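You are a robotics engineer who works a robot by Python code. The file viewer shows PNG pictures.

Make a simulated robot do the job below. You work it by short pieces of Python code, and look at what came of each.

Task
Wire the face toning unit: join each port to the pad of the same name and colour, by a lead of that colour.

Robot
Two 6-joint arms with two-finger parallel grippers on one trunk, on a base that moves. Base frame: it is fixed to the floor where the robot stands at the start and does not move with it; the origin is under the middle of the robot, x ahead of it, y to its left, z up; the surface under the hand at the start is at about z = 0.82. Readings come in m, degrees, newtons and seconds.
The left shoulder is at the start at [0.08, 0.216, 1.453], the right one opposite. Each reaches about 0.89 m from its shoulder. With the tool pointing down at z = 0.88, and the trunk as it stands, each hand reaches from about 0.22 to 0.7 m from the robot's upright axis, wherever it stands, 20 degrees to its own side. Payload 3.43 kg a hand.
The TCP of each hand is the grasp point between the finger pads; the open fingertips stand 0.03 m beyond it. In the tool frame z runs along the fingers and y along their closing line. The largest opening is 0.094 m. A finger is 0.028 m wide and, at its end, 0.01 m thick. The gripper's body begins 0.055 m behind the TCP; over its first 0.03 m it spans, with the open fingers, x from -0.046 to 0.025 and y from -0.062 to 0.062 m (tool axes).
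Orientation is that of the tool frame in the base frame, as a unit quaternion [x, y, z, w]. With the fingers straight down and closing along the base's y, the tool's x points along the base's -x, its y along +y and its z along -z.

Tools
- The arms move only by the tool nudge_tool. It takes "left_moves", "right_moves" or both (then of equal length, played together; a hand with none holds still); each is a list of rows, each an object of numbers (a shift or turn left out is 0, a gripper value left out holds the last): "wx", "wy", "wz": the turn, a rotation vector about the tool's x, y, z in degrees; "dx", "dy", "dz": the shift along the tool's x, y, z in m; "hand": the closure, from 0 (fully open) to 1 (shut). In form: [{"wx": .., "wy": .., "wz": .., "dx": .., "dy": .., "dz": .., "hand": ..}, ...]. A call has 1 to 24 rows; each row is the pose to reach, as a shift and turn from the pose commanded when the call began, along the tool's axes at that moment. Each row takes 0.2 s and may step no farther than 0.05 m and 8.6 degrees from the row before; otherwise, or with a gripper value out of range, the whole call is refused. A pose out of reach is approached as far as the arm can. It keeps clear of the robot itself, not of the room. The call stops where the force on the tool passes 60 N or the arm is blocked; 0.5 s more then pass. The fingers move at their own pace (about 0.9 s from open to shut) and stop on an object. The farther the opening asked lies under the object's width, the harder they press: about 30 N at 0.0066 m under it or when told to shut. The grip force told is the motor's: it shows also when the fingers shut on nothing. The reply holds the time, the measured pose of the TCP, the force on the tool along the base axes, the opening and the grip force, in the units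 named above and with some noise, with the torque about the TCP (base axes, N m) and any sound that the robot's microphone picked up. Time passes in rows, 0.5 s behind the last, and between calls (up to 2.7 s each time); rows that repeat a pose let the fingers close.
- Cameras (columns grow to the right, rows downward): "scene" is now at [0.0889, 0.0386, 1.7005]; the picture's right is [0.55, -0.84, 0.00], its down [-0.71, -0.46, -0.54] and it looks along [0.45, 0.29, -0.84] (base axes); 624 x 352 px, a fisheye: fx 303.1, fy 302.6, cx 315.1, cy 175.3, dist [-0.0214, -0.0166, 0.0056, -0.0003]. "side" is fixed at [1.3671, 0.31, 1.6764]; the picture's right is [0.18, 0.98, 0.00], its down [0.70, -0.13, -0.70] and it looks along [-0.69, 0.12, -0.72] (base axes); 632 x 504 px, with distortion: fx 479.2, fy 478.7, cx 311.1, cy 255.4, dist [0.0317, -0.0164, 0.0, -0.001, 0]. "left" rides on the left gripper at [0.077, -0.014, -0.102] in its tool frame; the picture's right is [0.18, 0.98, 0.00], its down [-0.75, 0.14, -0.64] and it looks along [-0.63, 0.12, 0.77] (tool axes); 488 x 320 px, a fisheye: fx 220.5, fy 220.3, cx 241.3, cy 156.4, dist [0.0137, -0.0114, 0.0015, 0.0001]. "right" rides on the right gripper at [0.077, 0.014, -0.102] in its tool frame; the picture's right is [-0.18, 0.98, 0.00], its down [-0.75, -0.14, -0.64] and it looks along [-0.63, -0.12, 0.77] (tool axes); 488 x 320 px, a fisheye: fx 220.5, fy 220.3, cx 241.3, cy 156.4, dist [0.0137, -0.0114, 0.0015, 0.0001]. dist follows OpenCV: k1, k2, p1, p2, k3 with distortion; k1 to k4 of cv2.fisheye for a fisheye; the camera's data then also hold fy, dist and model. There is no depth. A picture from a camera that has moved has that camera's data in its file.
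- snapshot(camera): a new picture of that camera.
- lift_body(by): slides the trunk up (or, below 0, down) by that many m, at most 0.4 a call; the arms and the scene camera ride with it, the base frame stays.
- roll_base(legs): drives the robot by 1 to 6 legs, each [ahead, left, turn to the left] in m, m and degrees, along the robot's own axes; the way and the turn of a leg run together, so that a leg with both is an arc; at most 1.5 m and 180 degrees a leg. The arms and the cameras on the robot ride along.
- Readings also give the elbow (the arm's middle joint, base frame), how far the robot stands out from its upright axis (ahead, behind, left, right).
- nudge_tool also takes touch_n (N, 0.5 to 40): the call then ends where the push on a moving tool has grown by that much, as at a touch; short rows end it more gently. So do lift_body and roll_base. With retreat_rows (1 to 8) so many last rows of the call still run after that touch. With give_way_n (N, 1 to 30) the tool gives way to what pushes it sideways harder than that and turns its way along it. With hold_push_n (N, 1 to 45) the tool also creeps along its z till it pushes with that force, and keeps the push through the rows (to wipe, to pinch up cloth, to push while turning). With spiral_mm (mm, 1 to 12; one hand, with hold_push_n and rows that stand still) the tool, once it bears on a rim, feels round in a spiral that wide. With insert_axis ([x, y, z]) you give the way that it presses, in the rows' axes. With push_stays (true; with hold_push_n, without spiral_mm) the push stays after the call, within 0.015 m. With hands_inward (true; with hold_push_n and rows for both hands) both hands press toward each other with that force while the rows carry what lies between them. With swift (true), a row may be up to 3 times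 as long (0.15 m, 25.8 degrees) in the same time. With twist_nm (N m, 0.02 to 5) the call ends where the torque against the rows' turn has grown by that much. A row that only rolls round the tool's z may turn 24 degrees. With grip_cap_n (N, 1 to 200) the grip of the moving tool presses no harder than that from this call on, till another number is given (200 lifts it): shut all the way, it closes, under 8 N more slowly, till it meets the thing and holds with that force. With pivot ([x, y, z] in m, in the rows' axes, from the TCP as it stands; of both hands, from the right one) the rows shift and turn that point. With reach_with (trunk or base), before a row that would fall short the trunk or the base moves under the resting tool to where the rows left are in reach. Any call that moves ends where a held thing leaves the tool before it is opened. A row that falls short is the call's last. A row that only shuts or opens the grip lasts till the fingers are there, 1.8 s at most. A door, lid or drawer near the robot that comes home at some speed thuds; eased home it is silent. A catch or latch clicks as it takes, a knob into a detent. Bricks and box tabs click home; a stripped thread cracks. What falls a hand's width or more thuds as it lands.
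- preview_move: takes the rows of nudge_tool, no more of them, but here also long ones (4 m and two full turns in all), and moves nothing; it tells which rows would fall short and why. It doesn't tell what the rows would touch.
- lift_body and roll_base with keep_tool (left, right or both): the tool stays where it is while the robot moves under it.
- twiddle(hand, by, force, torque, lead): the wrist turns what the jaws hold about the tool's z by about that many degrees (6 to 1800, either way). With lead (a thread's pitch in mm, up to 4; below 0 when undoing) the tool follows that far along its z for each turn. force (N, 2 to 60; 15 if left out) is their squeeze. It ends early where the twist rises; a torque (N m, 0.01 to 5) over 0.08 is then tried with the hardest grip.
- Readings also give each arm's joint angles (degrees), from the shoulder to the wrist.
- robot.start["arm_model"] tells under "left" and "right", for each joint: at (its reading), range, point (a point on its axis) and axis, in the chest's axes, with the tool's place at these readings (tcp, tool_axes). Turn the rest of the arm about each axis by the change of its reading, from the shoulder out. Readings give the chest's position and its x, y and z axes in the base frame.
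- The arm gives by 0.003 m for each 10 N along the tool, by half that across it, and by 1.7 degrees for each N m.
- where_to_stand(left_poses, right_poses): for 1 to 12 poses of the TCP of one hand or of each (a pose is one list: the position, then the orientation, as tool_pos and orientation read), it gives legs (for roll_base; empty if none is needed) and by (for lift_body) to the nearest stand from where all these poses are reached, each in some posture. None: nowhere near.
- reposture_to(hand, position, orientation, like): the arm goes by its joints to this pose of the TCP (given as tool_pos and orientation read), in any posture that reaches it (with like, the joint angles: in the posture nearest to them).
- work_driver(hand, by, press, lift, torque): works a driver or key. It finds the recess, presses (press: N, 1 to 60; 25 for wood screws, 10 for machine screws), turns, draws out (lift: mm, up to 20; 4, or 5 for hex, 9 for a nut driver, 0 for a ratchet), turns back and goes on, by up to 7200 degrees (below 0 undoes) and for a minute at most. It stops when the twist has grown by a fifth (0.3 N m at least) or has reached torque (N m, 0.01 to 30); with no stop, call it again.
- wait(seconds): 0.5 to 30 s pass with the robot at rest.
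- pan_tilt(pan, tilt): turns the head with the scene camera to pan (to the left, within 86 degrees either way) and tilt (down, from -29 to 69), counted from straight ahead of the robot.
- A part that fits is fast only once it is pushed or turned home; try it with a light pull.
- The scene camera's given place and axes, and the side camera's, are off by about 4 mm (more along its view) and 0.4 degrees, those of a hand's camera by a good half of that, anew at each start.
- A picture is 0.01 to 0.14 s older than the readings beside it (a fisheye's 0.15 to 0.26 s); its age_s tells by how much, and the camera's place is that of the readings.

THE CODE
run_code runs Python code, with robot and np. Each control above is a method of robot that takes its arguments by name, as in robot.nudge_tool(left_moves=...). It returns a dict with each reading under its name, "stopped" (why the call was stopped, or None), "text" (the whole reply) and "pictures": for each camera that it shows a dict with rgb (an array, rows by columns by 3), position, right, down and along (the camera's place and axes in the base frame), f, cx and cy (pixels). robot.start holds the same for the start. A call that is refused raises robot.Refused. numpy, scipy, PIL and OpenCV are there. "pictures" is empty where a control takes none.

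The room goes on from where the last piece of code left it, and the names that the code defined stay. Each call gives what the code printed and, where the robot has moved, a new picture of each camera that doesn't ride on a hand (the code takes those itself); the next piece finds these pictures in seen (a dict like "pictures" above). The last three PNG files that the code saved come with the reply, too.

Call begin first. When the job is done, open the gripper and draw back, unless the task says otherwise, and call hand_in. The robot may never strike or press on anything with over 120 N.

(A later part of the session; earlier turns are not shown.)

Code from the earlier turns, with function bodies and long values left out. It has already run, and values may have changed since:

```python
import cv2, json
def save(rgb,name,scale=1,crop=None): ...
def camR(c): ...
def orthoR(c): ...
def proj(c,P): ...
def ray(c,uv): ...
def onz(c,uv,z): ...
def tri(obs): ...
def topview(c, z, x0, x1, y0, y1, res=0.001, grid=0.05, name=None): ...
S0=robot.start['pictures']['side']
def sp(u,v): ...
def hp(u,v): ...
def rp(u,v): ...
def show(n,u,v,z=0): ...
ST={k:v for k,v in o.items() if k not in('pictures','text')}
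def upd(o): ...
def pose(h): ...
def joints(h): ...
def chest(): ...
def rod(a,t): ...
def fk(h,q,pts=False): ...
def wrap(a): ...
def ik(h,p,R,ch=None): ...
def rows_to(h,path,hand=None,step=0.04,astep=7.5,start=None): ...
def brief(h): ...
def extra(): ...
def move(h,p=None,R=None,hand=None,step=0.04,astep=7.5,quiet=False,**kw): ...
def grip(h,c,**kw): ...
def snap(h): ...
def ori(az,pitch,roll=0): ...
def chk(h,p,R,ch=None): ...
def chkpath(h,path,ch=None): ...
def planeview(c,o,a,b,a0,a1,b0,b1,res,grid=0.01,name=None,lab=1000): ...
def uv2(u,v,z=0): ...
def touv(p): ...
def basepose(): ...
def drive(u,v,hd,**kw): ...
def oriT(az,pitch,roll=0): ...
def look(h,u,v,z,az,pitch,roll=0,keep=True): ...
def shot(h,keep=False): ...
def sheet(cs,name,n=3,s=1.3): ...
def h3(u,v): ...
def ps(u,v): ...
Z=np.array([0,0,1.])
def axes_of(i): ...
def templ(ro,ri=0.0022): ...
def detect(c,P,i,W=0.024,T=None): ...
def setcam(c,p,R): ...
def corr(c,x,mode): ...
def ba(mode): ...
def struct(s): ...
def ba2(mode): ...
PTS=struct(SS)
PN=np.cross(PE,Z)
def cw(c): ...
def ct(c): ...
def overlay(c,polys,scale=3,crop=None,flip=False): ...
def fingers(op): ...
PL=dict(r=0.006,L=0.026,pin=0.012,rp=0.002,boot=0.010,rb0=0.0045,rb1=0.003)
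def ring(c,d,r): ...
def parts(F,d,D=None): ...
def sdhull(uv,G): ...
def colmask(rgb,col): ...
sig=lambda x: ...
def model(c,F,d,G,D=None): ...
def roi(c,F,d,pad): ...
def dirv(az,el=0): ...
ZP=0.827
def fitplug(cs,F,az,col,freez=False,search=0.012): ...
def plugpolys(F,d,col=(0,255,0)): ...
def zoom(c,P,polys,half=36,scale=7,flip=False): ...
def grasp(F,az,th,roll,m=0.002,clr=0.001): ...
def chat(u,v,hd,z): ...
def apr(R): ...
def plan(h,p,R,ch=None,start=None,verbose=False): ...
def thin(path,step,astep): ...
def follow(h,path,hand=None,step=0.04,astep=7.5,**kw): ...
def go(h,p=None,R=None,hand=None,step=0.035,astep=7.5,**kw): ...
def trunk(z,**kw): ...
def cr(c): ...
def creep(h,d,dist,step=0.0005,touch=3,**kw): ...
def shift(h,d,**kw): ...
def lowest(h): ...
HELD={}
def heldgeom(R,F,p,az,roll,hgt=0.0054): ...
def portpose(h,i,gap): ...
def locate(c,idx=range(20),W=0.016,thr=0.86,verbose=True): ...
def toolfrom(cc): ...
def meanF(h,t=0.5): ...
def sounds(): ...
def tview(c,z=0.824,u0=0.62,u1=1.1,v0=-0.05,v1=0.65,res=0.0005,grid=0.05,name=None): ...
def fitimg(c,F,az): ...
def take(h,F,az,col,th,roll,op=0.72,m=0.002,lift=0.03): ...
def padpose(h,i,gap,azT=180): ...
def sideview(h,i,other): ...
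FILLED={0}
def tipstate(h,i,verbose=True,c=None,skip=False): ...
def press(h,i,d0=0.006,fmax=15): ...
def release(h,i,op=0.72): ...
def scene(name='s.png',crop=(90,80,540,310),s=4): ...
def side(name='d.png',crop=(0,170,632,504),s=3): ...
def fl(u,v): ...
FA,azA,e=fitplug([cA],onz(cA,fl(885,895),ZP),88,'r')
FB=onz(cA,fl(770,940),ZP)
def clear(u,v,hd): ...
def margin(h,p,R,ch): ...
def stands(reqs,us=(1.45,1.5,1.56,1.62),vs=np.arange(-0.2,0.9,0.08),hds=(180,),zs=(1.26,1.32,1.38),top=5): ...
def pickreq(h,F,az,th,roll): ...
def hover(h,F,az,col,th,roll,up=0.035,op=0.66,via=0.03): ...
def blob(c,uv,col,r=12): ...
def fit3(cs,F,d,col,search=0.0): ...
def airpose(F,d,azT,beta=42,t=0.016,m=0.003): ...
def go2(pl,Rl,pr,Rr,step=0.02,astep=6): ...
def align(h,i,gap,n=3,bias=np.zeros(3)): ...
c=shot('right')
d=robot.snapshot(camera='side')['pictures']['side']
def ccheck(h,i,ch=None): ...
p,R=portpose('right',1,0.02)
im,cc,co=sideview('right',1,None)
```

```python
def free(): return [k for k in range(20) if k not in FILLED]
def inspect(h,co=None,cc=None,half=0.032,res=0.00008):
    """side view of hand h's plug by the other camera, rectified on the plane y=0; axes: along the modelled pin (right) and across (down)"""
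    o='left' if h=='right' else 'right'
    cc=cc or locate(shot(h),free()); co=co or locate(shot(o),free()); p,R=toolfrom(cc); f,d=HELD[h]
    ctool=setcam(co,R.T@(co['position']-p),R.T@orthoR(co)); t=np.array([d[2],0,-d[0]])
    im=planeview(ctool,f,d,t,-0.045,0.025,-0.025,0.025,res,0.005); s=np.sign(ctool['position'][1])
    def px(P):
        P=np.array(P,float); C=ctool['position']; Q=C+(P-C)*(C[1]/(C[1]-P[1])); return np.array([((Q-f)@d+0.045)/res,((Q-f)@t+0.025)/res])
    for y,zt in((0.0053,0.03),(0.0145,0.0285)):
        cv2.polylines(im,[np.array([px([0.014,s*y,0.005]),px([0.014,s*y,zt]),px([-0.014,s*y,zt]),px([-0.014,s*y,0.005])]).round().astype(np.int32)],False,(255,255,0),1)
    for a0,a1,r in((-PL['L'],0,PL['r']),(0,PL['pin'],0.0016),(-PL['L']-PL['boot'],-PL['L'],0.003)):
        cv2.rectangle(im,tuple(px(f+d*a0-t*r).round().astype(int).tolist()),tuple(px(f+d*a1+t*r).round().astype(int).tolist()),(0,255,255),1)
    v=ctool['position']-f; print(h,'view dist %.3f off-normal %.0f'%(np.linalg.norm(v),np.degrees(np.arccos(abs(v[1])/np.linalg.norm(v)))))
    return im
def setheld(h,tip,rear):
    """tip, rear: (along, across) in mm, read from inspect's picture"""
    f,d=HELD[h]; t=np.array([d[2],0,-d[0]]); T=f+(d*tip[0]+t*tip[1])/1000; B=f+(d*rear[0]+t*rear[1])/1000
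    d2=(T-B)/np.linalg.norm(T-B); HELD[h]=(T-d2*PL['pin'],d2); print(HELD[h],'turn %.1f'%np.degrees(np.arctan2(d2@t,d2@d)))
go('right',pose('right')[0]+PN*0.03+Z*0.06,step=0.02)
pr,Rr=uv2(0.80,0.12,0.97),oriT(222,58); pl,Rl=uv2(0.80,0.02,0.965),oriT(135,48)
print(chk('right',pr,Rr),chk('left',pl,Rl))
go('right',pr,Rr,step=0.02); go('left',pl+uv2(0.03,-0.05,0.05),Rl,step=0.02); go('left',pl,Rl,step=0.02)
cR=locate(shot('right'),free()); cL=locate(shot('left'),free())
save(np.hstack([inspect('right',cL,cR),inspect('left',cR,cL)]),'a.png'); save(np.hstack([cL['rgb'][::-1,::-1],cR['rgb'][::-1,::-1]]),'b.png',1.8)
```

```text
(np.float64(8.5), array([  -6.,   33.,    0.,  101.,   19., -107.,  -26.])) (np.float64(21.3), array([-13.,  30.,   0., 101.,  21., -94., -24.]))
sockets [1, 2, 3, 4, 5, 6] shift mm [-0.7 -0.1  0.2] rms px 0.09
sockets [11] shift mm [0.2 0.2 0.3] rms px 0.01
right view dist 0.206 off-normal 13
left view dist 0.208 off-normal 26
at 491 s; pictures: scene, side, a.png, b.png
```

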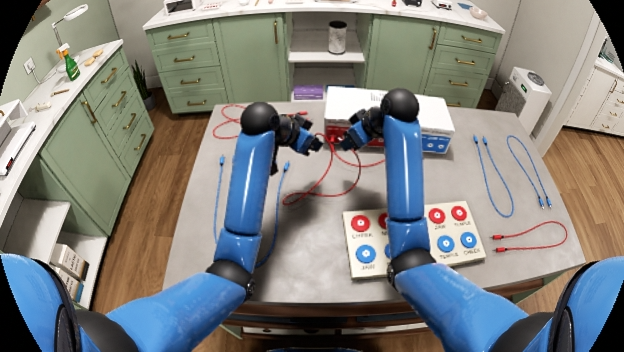

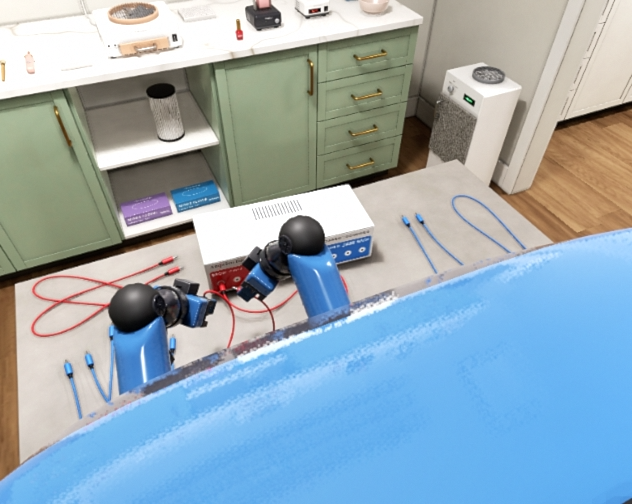

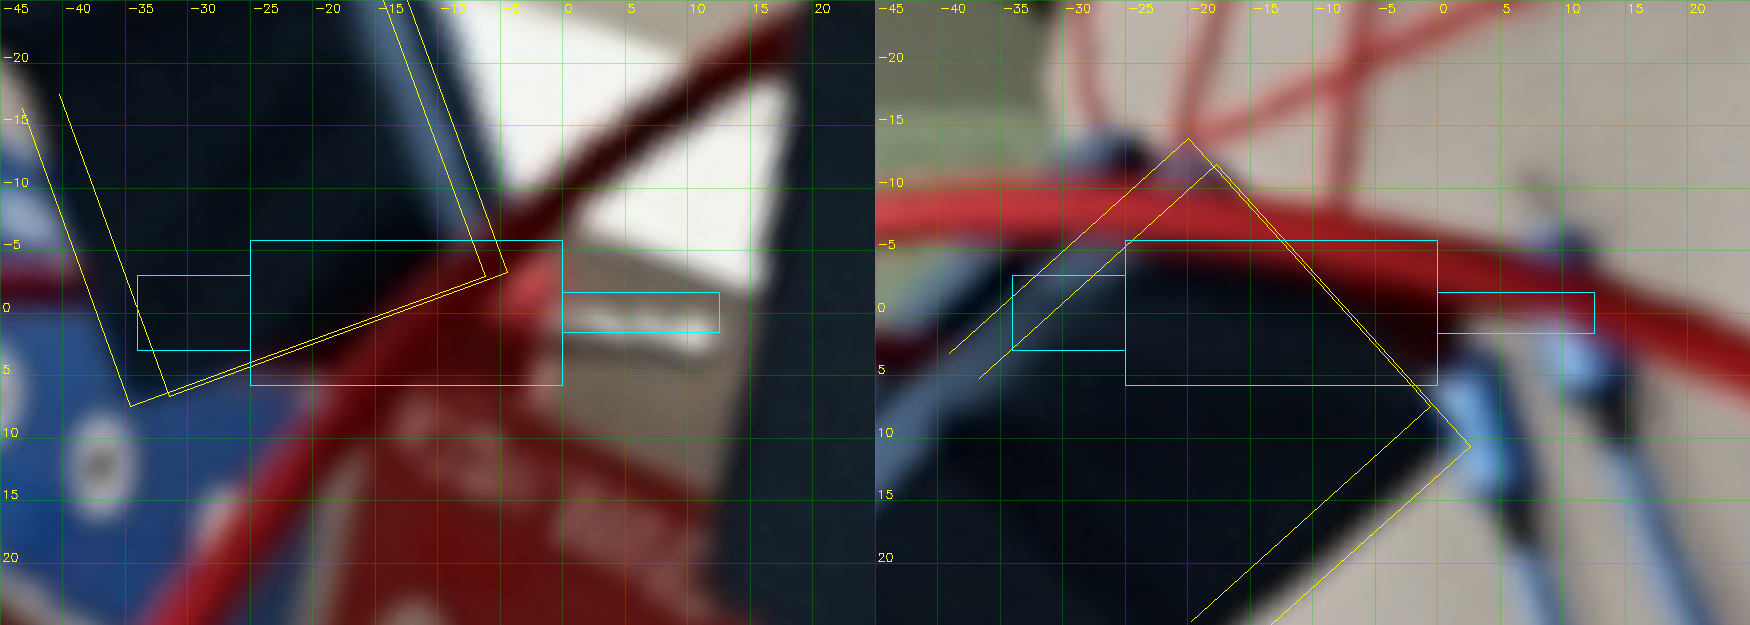

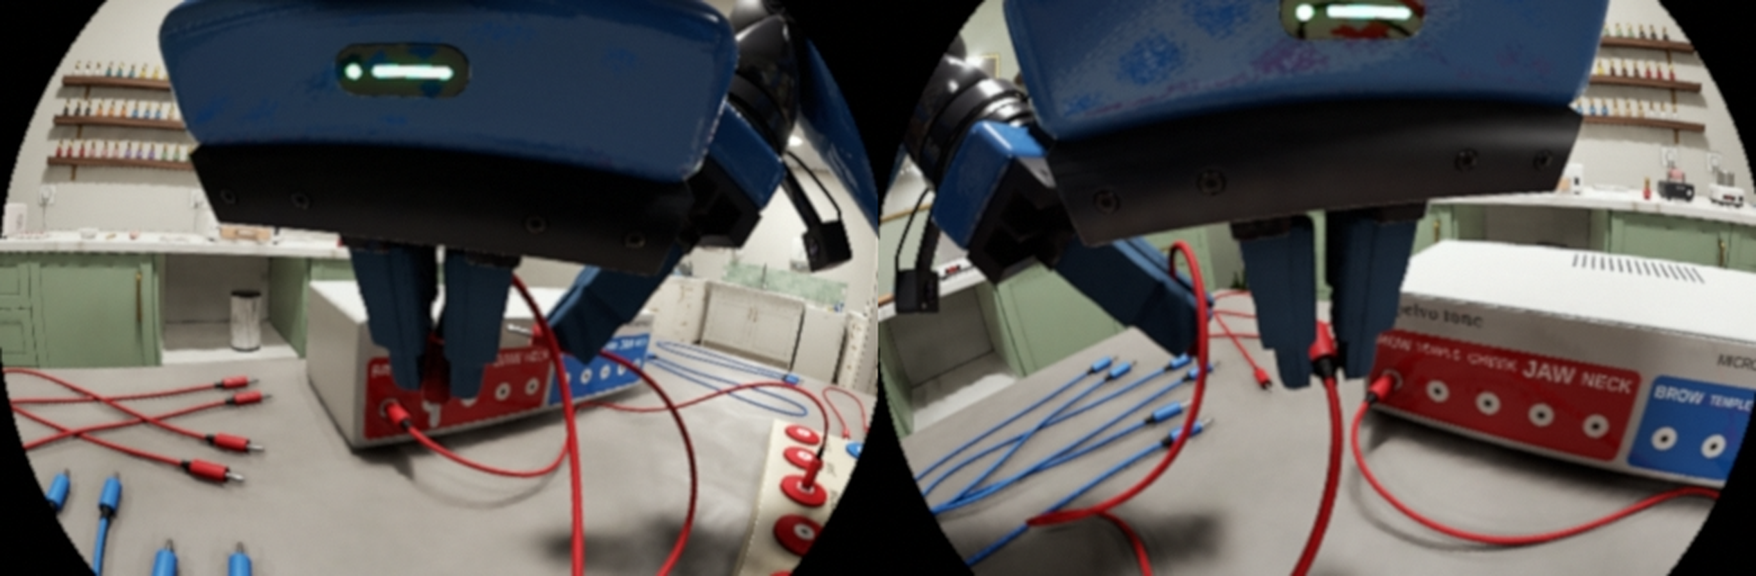

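```python
setheld('right',(12,2.8),(-34,-1.8))
go('left',uv2(0.83,-0.12,1.10),oriT(165,30),step=0.025)
p,R=portpose('right',1,0.03); ccheck('right',1)
go('right',p+Z*0.04,R,step=0.02); go('right',p,R,step=0.01)
align('right',1,0.006,3)
ok=press('right',1)
if ok: save(release('right',1),'a.png')
```

```text
(array([-0.0152,  0.    ,  0.0365]), array([-0.9008,  0.    ,  0.4343])) turn 5.7
at depth (np.float64(30.8), array([-13.,  46.,   0.,  63.,  -8., -84.,  18.])) hover (np.float64(20.9), array([-16.,  34.,   0.,  84.,  -9., -94.,  19.]))
sockets [3, 4, 5, 6, 7, 8] shift mm [-0.4 -0.5 -1.6] rms px 0.02
gap 30.6 lateral [ 0.  -0.1  0.6] tilt 0.2
sockets [3, 4, 5, 6, 7, 8] shift mm [-0.4 -0.5 -0.8] rms px 0.03
gap 4.9 lateral [-0.1  0.4 -0.5] tilt 0.2
sockets [3, 4, 5, 6, 7, 8] shift mm [-0.7 -0.7 -1.7] rms px 0.05
gap 5.5 lateral [ 0.1 -0.5 -0.1] tilt 0.2
  enter gap -2.7 Fn 2.3 side [-0.   0.1  0.2] []
  push gap -6.9 Fn 5.1 side [ 0.1 -0.6 -0.2] []
  push gap -12.0 Fn 8.2 side [-0.1  0.4  0.9] ['heard: snap']
  push gap -12.6 Fn 4.7 side [-0.   0.1  0.4] []
  push gap -12.4 Fn 5.8 side [ 0.  -0.3  0.9] []
  push gap -12.7 Fn 5.2 side [ 0.1 -0.6  0.2] []
  push gap -12.7 Fn 4.6 side [-0.1  0.7  0.2] []
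  ease gap -13.1 Fn 0.8 side [ 0.2 -1.7  0. ] []
  ease gap -13.1 Fn -2.2 side [ 0.2 -1.2  0.6] []
HOLDS
released 1 []
at 534 s; pictures: scene, side, a.png
```

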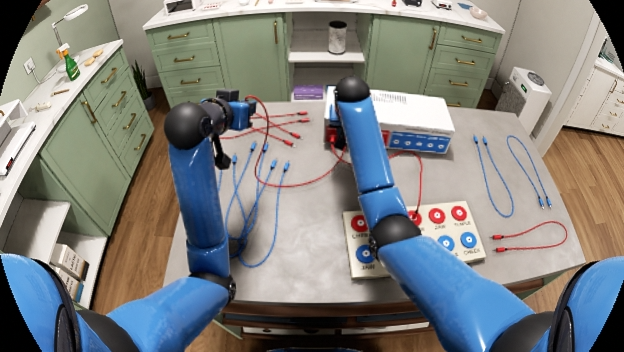

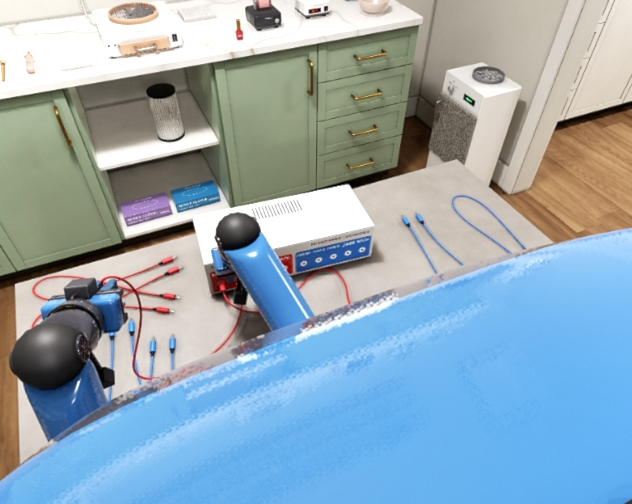

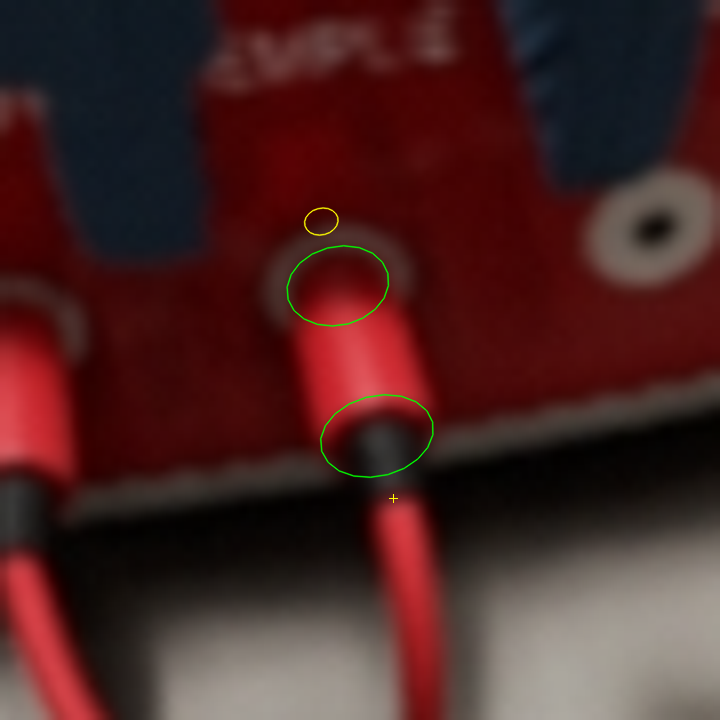

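```python
def press(h,i,d0=0.006,fmax=15):
    n=PN if i<10 else Z; heard=[]
    def st(tag):
        s=[x for x in sounds() if 'heard' in x or 'reach' in x]; stp=bool(ST['stopped']); Fm=meanF(h); s+=[x for x in sounds() if 'heard' in x]; heard.extend(s)
        e,_=tipstate(h,i,False,skip=True); print(' ',tag,'gap %.1f Fn %.1f side'%(e@n*1000,Fm@n),np.round(Fm-n*(Fm@n),1),'touch' if stp else '',s); return e@n,Fm@n,stp
    creep(h,-n,d0+0.004,0.0005,5); g,Fn,stp=st('enter')
    if g>-0.0012 and (Fn>3 or stp): print('ON THE RIM'); return False
    for k in range(5):
        creep(h,-n,0.008,0.0005,max(3,fmax-Fn)); g,Fn,stp=st('push')
        if any('snap' in x for x in heard) and (stp or Fn>11): break
        if stp and g>-0.006: print('STUCK'); return False
    if not any('snap' in x for x in heard): print('NO SNAP'); return False
    g0=g
    for k in range(6):
        creep(h,n,min(0.006,max(0.001,round((Fn+2.5)*0.00028/0.0005)*0.0005)),0.0005,30); g,Fn,stp=st('ease')
        if Fn<-1.5 or g>g0+0.002: break
    ok=Fn<-1.5 and g<g0+0.0015
    creep(h,-n,0.001,0.0005,20); print('HOLDS' if ok else 'DOES NOT HOLD'); return ok
go('right',pose('right')[0]+Z*0.05+PN*0.01,step=0.015)
go('right',uv2(0.80,0.25,1.06),oriT(185,45))
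drive(1.45,0.42,180); trunk(1.31)
ccheck('left',14)
p,R=padpose('left',14,0.10,170); go('left',p+Z*0.05,R,step=0.02); p,R=padpose('left',14,0.025,170); go('left',p,R,step=0.02)
t=touv(PTS[14]); pr,Rr=uv2(t[0]-0.075,t[1]+0.085,0.915),oriT(232,52); print(chk('right',pr,Rr))
go('right',pr+Z*0.04+uv2(0,0.03),Rr,hand=0.9); go('right',pr,Rr)
cR=locate(shot('right'),free()); im,cL,_=sideview('left',14,None)
save(inspect('left',cR,cL),'a.png'); save(im,'c.png'); save(np.hstack([cL['rgb'][::-1,::-1],cR['rgb'][::-1,::-1]]),'b.png',1.8)
```

```text
>> stops so far: 1
base [   1.449    0.421 -179.967] odo [1.3112, 0.7496, -166.4] chest [1.3095, 0.7504, 1.2313] stop None
at depth (np.float64(37.4), array([-38.,   1.,   0., 110., -25., -77.,  36.])) hover (np.float64(26.7), array([-38.,   5.,   0., 118., -24., -88.,  31.]))
(np.float64(26.1), array([ -4.,  15.,   0., 101.,  27., -89., -42.]))
sockets [13, 14, 18] shift mm [-0.2 -0.7  0.5] rms px 0.12
sockets [11, 13, 14] shift mm [0.4 0.4 0.5] rms px 0.13
gap 25.8 lateral [1.3 0.  0. ] tilt 0.1
left view dist 0.181 off-normal 20
at 550 s; pictures: scene, side, a.png, c.png, b.png
```

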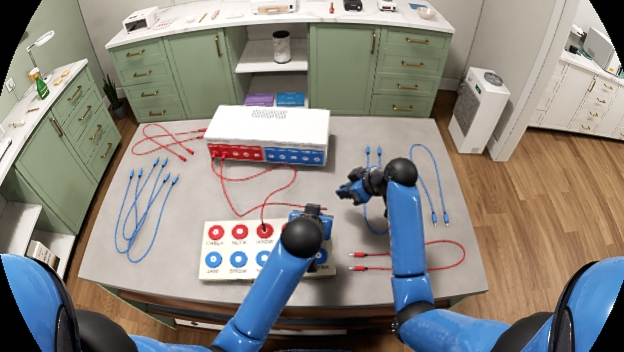

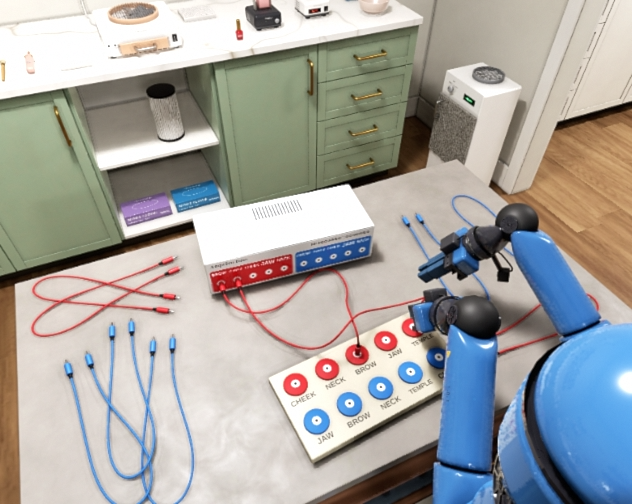

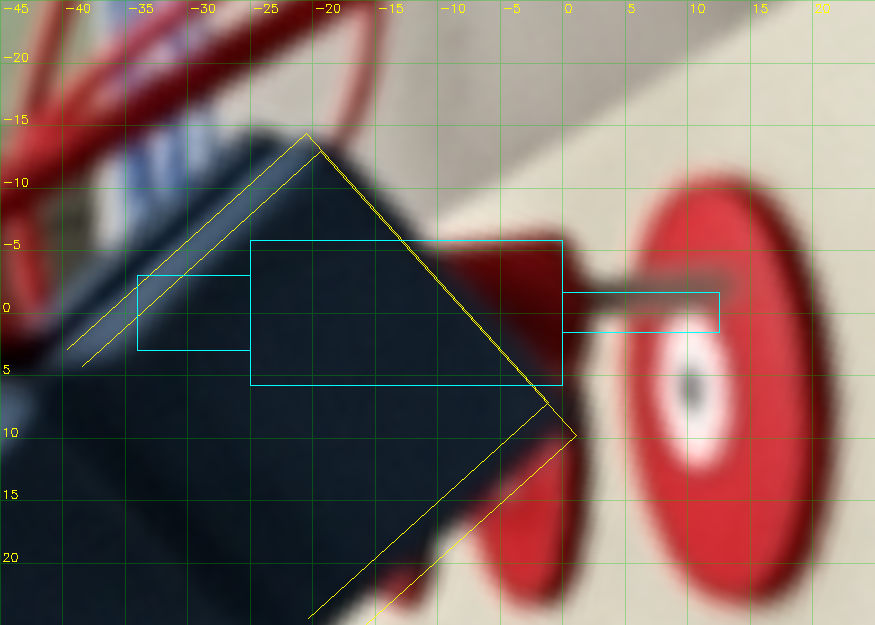

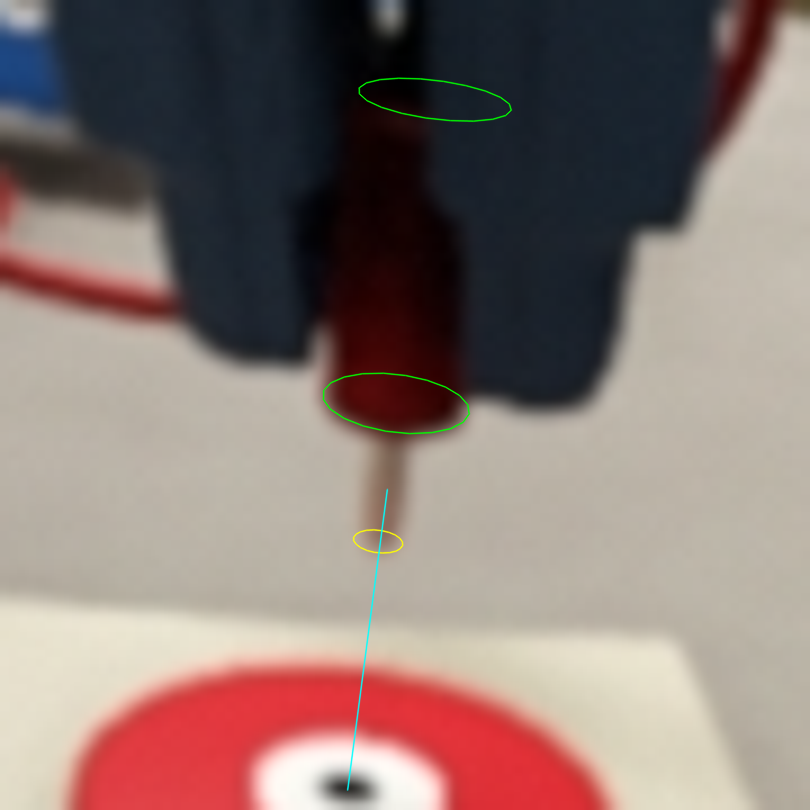

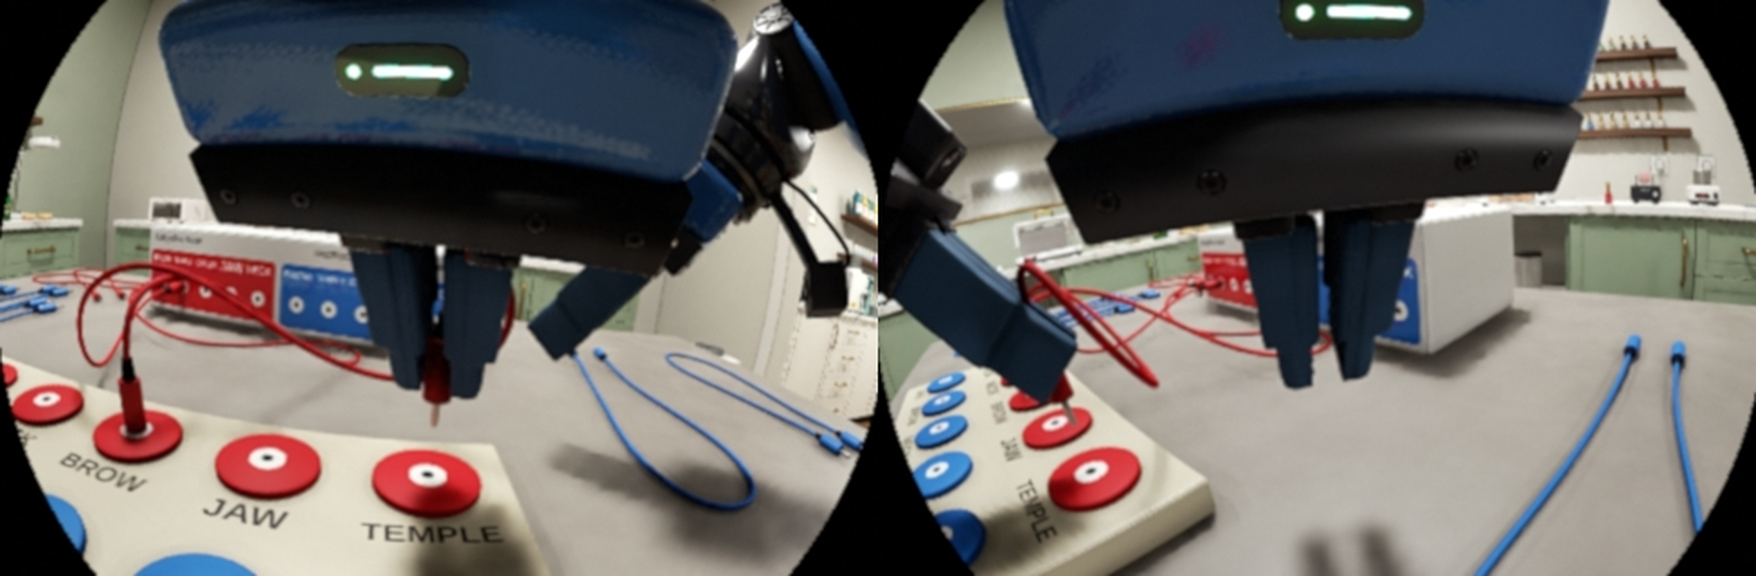

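```python
setheld('left',(13.3,-1.9),(-34,1.3))
p,R=padpose('left',14,0.015,170); go('left',p,R,step=0.01)
align('left',14,0.006,3)
im,cL,cR=sideview('left',14,'right'); save(im,'c.png')
ok=press('left',14)
if ok: save(release('left',14),'a.png')
```

```text
(array([0.0111, 0.    , 0.0378]), array([0.6174, 0.    , 0.7866])) turn -3.9
sockets [11, 13, 14] shift mm [0.9 1.5 0.3] rms px 0.13
gap 14.4 lateral [-0.5  0.7  0. ] tilt 0.1
sockets [11, 13, 14] shift mm [0.6 0.7 0.1] rms px 0.12
gap 6.1 lateral [ 0.5 -0.1  0. ] tilt 0.2
sockets [11, 13, 14] shift mm [0.6 0.7 0.2] rms px 0.12
gap 6.1 lateral [ 0.5 -0.1  0. ] tilt 0.2
sockets [11, 13, 14] shift mm [1.4 0.8 1.1] rms px 0.11
gap 5.5 lateral [-0.7  0.3  0. ] tilt 0.1
sockets [14, 18] shift mm [ 0.2 -1.3  0.2] rms px 0.16
  enter gap -2.8 Fn 2.5 side [ 3.  -1.2  0. ]  []
  push gap -7.6 Fn 7.8 side [ 3.2 -2.2  0. ]  []
  push gap -12.9 Fn 0.9 side [ 0.2 -0.7  0. ] touch ['heard: snap']
  ease gap -12.9 Fn 1.0 side [ 0.8 -2.6  0. ]  []
  ease gap -13.1 Fn -1.5 side [ 1.  -2.3  0. ]  []
HOLDS
released 14 []
at 576 s; pictures: scene, side, c.png, a.png
```

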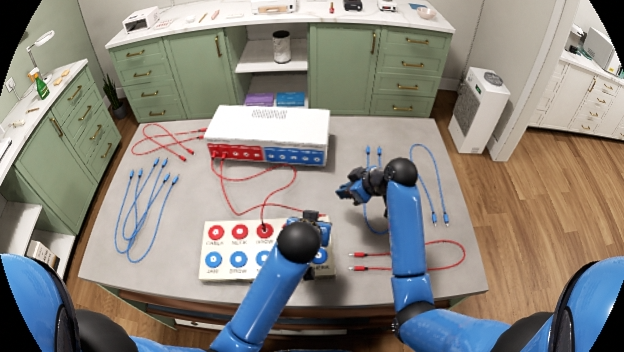

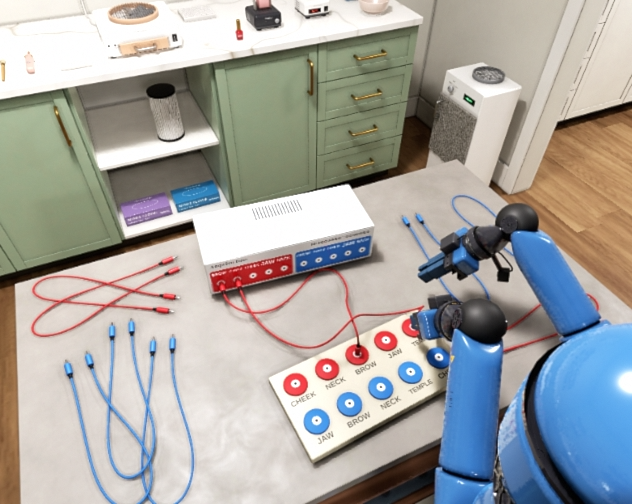

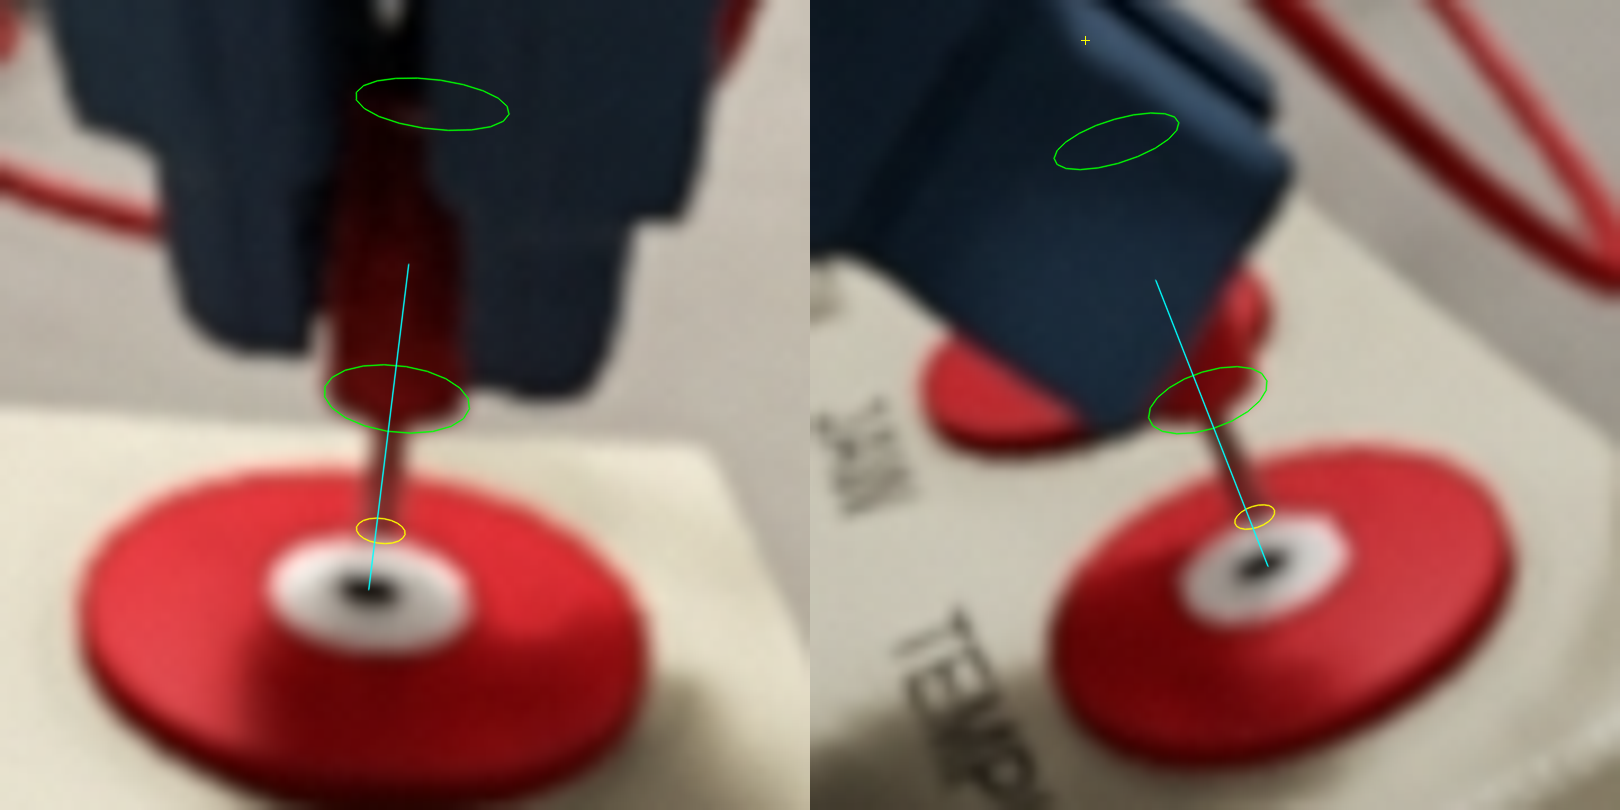

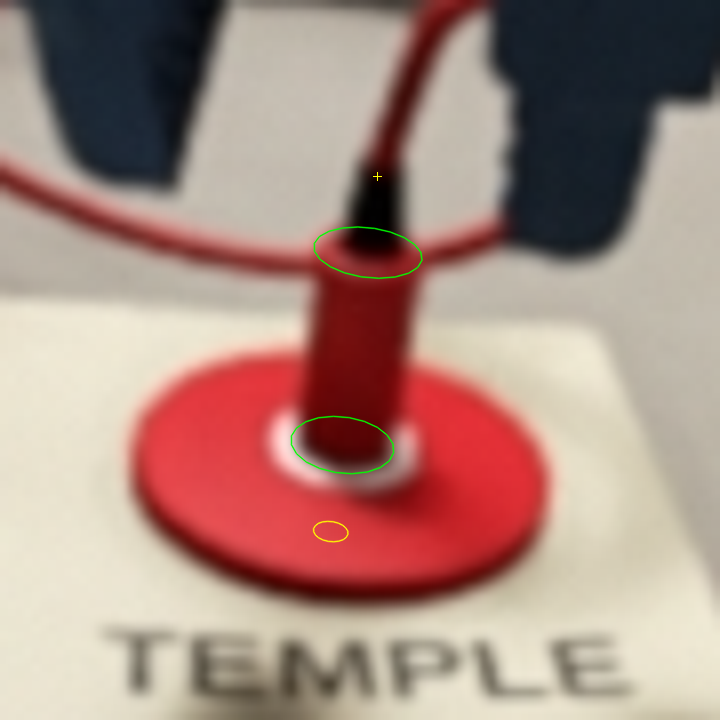

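```python
p,R=pose('left'); go('left',p+uv2(0.02,0,0.07),R,step=0.02)
go('left',uv2(0.98,0.15,1.06),oriT(175,40))
go('right',uv2(0.88,0.62,1.03),oriT(220,50))
FA=onz(S0,sp(1322,514),ZP); FB=onz(S0,sp(1354,556),ZP); print(touv(FA),touv(FB))
azA=np.degrees(np.arctan2(*(FA-onz(S0,sp(1400,490),ZP))[[1,0]]))%360; print(azA)
o_=stands(pickreq('right',FA,azA,70,0),vs=np.arange(0.3,0.8,0.08),zs=(1.31,1.38,1.45))
cS=scene()
```

```text
Traceback (most recent call last):
  File "code65", line 3, in <module>
    go('left',uv2(0.98,0.15,1.06),oriT(175,40))
    ~~^^^^^^^^^^^^^^^^^^^^^^^^^^^^^^^^^^^^^^^^^
  File "code27", line 52, in go
    if b is None or b[1]<0.5: raise RuntimeError('no path %s'%(None if b is None else (b[1],b[2]),))
                              ^^^^^^^^^^^^^^^^^^^^^^^^^^^^^^^^^^^^^^^^^^^^^^^^^^^^^^^^^^^^^^^^^^^^^^
RuntimeError: no path (np.float64(-0.11673159637496155), array([ 16.3192,   0.1186,   0.    , 146.5394,  16.3753, -98.3357, -11.6632]))
at 577 s; pictures: scene, side
```

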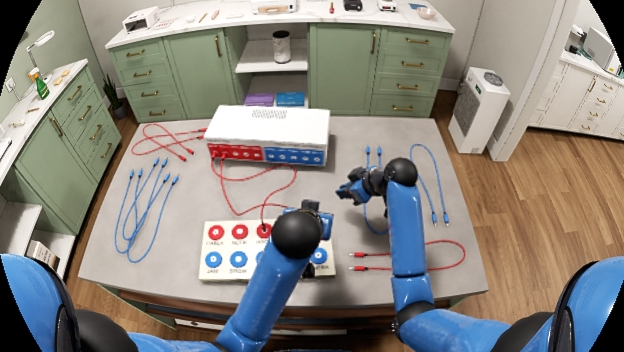

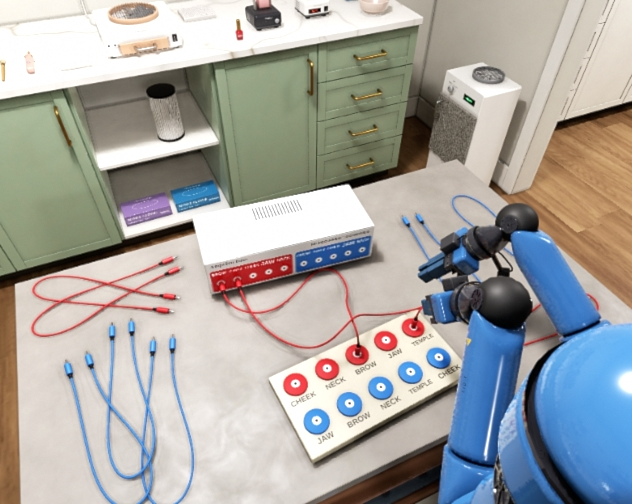

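```python
def parkpose(h,ahead=0.58,lat=0.26,dz=-0.22,pitch=40):
    cp,cR=chest(); s=1 if h=='left' else -1; hd=np.degrees(np.arctan2(cR[1,0],cR[0,0]))
    return cp+cR@np.array([ahead,s*lat,dz]),ori(hd,pitch)
def park(h,**kw): go(h,*parkpose(h,**kw))
trunk(1.40)
park('left'); park('right')
FA=onz(S0,sp(1322,514),ZP); FB=onz(S0,sp(1354,556),ZP); print(touv(FA),touv(FB))
azA=np.degrees(np.arctan2(*(FA-onz(S0,sp(1400,490),ZP))[[1,0]]))%360; print(azA)
o_=stands(pickreq('right',FA,azA,70,0),vs=np.arange(0.3,0.8,0.08),zs=(1.31,1.38,1.45))
print([round(margin(*r,chest())) for r in pickreq('right',FA,azA,70,0)])
cS=scene(crop=(60,100,510,330))
```

```text
[1.0147 0.5176 0.827 ] [1.0537 0.5165 0.827 ]
278.6596462475342
[(30.5, 1.45, 0.7, 180, 1.45), (27.1, 1.5, 0.62, 180, 1.45), (26.6, 1.5, 0.7, 180, 1.45), (25.8, 1.56, 0.7, 180, 1.38), (25.7, 1.5, 0.78, 180, 1.38)]
[20, 7]
at 584 s; pictures: scene, side, s.png
```

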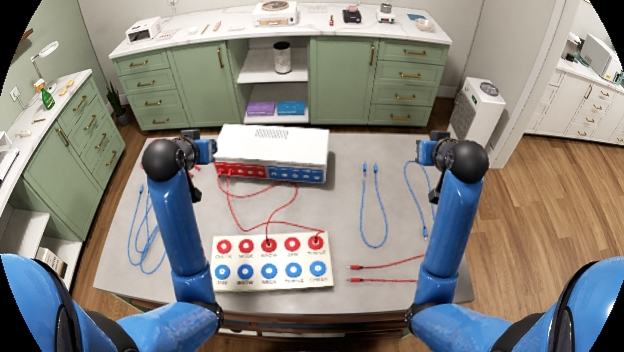

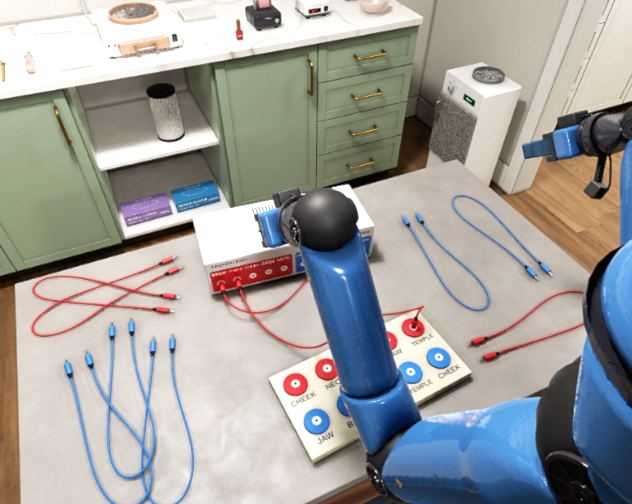

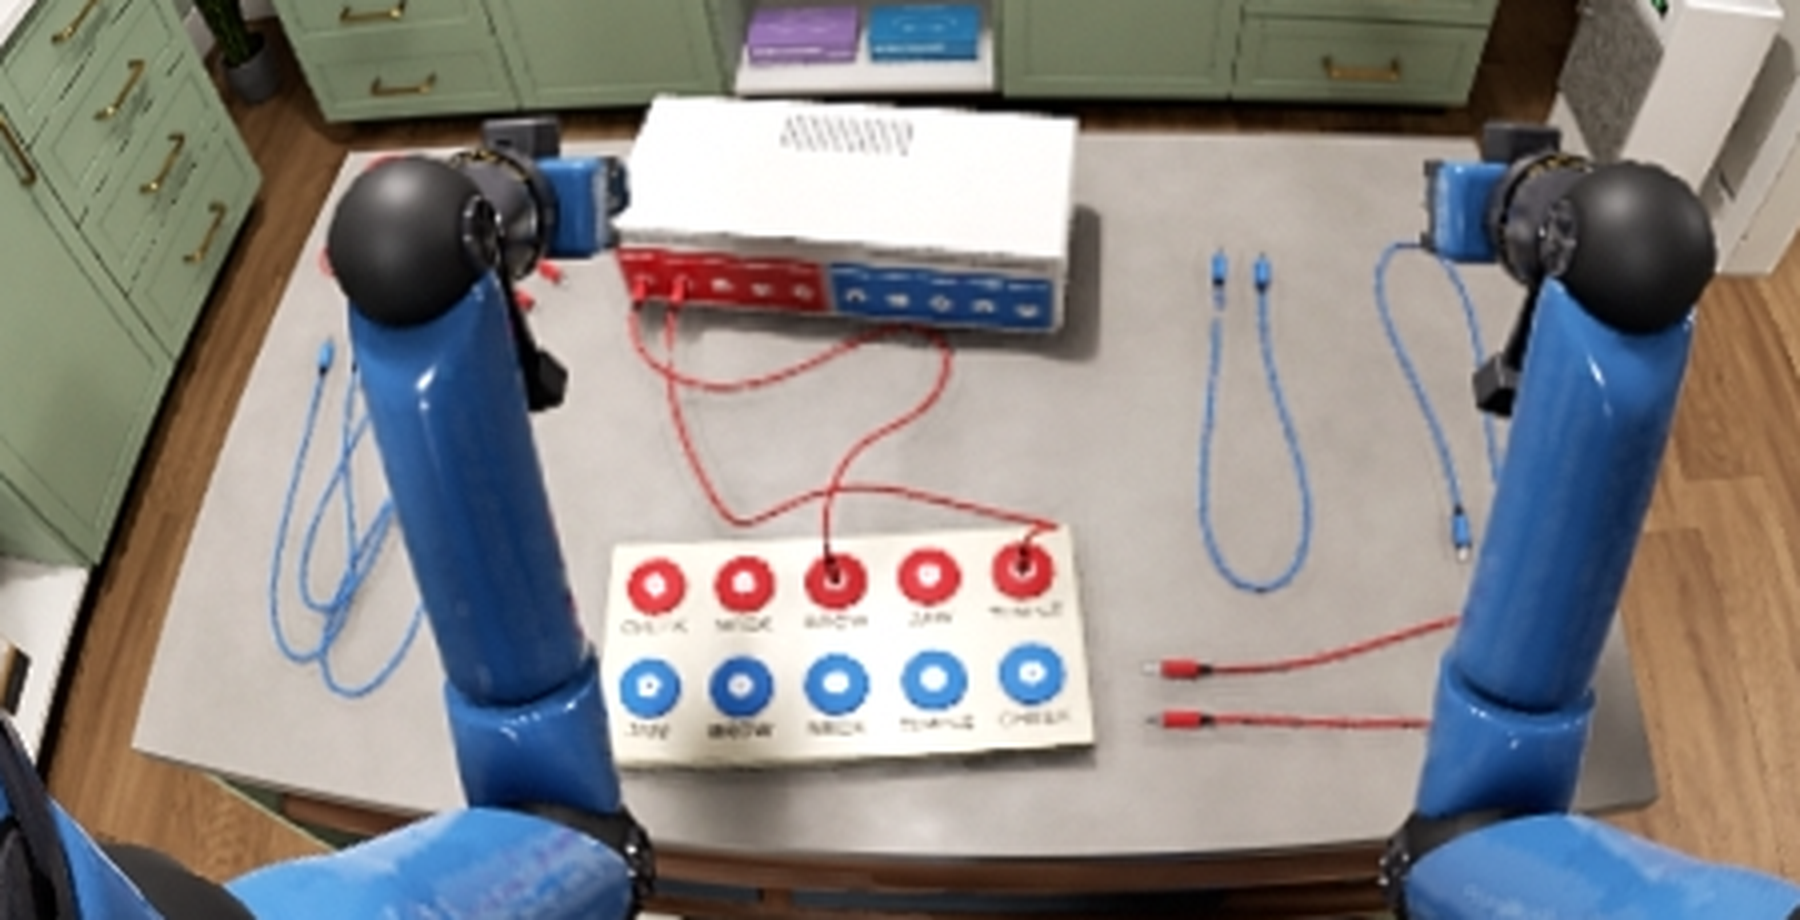

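```python
drive(1.58,0.60,180); print([round(margin(*r,chest())) for r in pickreq('right',FA,azA,70,0)])
F,az,c=hover('right',FA,azA,'r',70,0,via=0.05)
save(np.hstack([fitimg(c,F,az),cv2.resize(c['rgb'],(976,640),interpolation=cv2.INTER_CUBIC)]),'b.png')
save(take('right',F,az,'r',70,0),'a.png'); brief('right')
```

```text
>> stops so far: 1
base [   1.581    0.6   -179.972] odo [1.3931, 0.9523, -166.3] chest [1.3954, 0.9548, 1.4004] stop None
[31, 23]
plug [0.8575 0.7507 0.827 ] az 280.9 err 0.21
touch at 0.8204 stopped [-0.2, -1.1, 1.0]
  >> left_mean force: [0.02, -0.01, 0.15] | right_mean force: [-0.21, -0.24, 0.1] | right joints allow a turn about the tool's z of: [240.0, -100.0] | stops so far: 1
right t 597.9 pos [0.8545, 0.7745, 0.8545] F [-0.5, -0.7, 0.7] open 0.0108 grip 30.3 q [-21.7, 28.7, 0.0, 58.2, 18.5, -79.0, -68.0] stop: None
held (array([-0.0144,  0.    ,  0.0346]), array([-0.9395,  0.    ,  0.3425])) daz 1.5 err 0.28 moved [-0.2  0.4 -1.8]
right t 600.0 pos [0.8553, 0.7758, 0.8829] F [-0.1, 0.7, -0.3] open 0.0108 grip 30.4 q [-21.6, 27.9, 0.0, 65.0, 18.2, -84.7, -66.2] stop: None
at 600 s; pictures: scene, side, b.png, a.png
```

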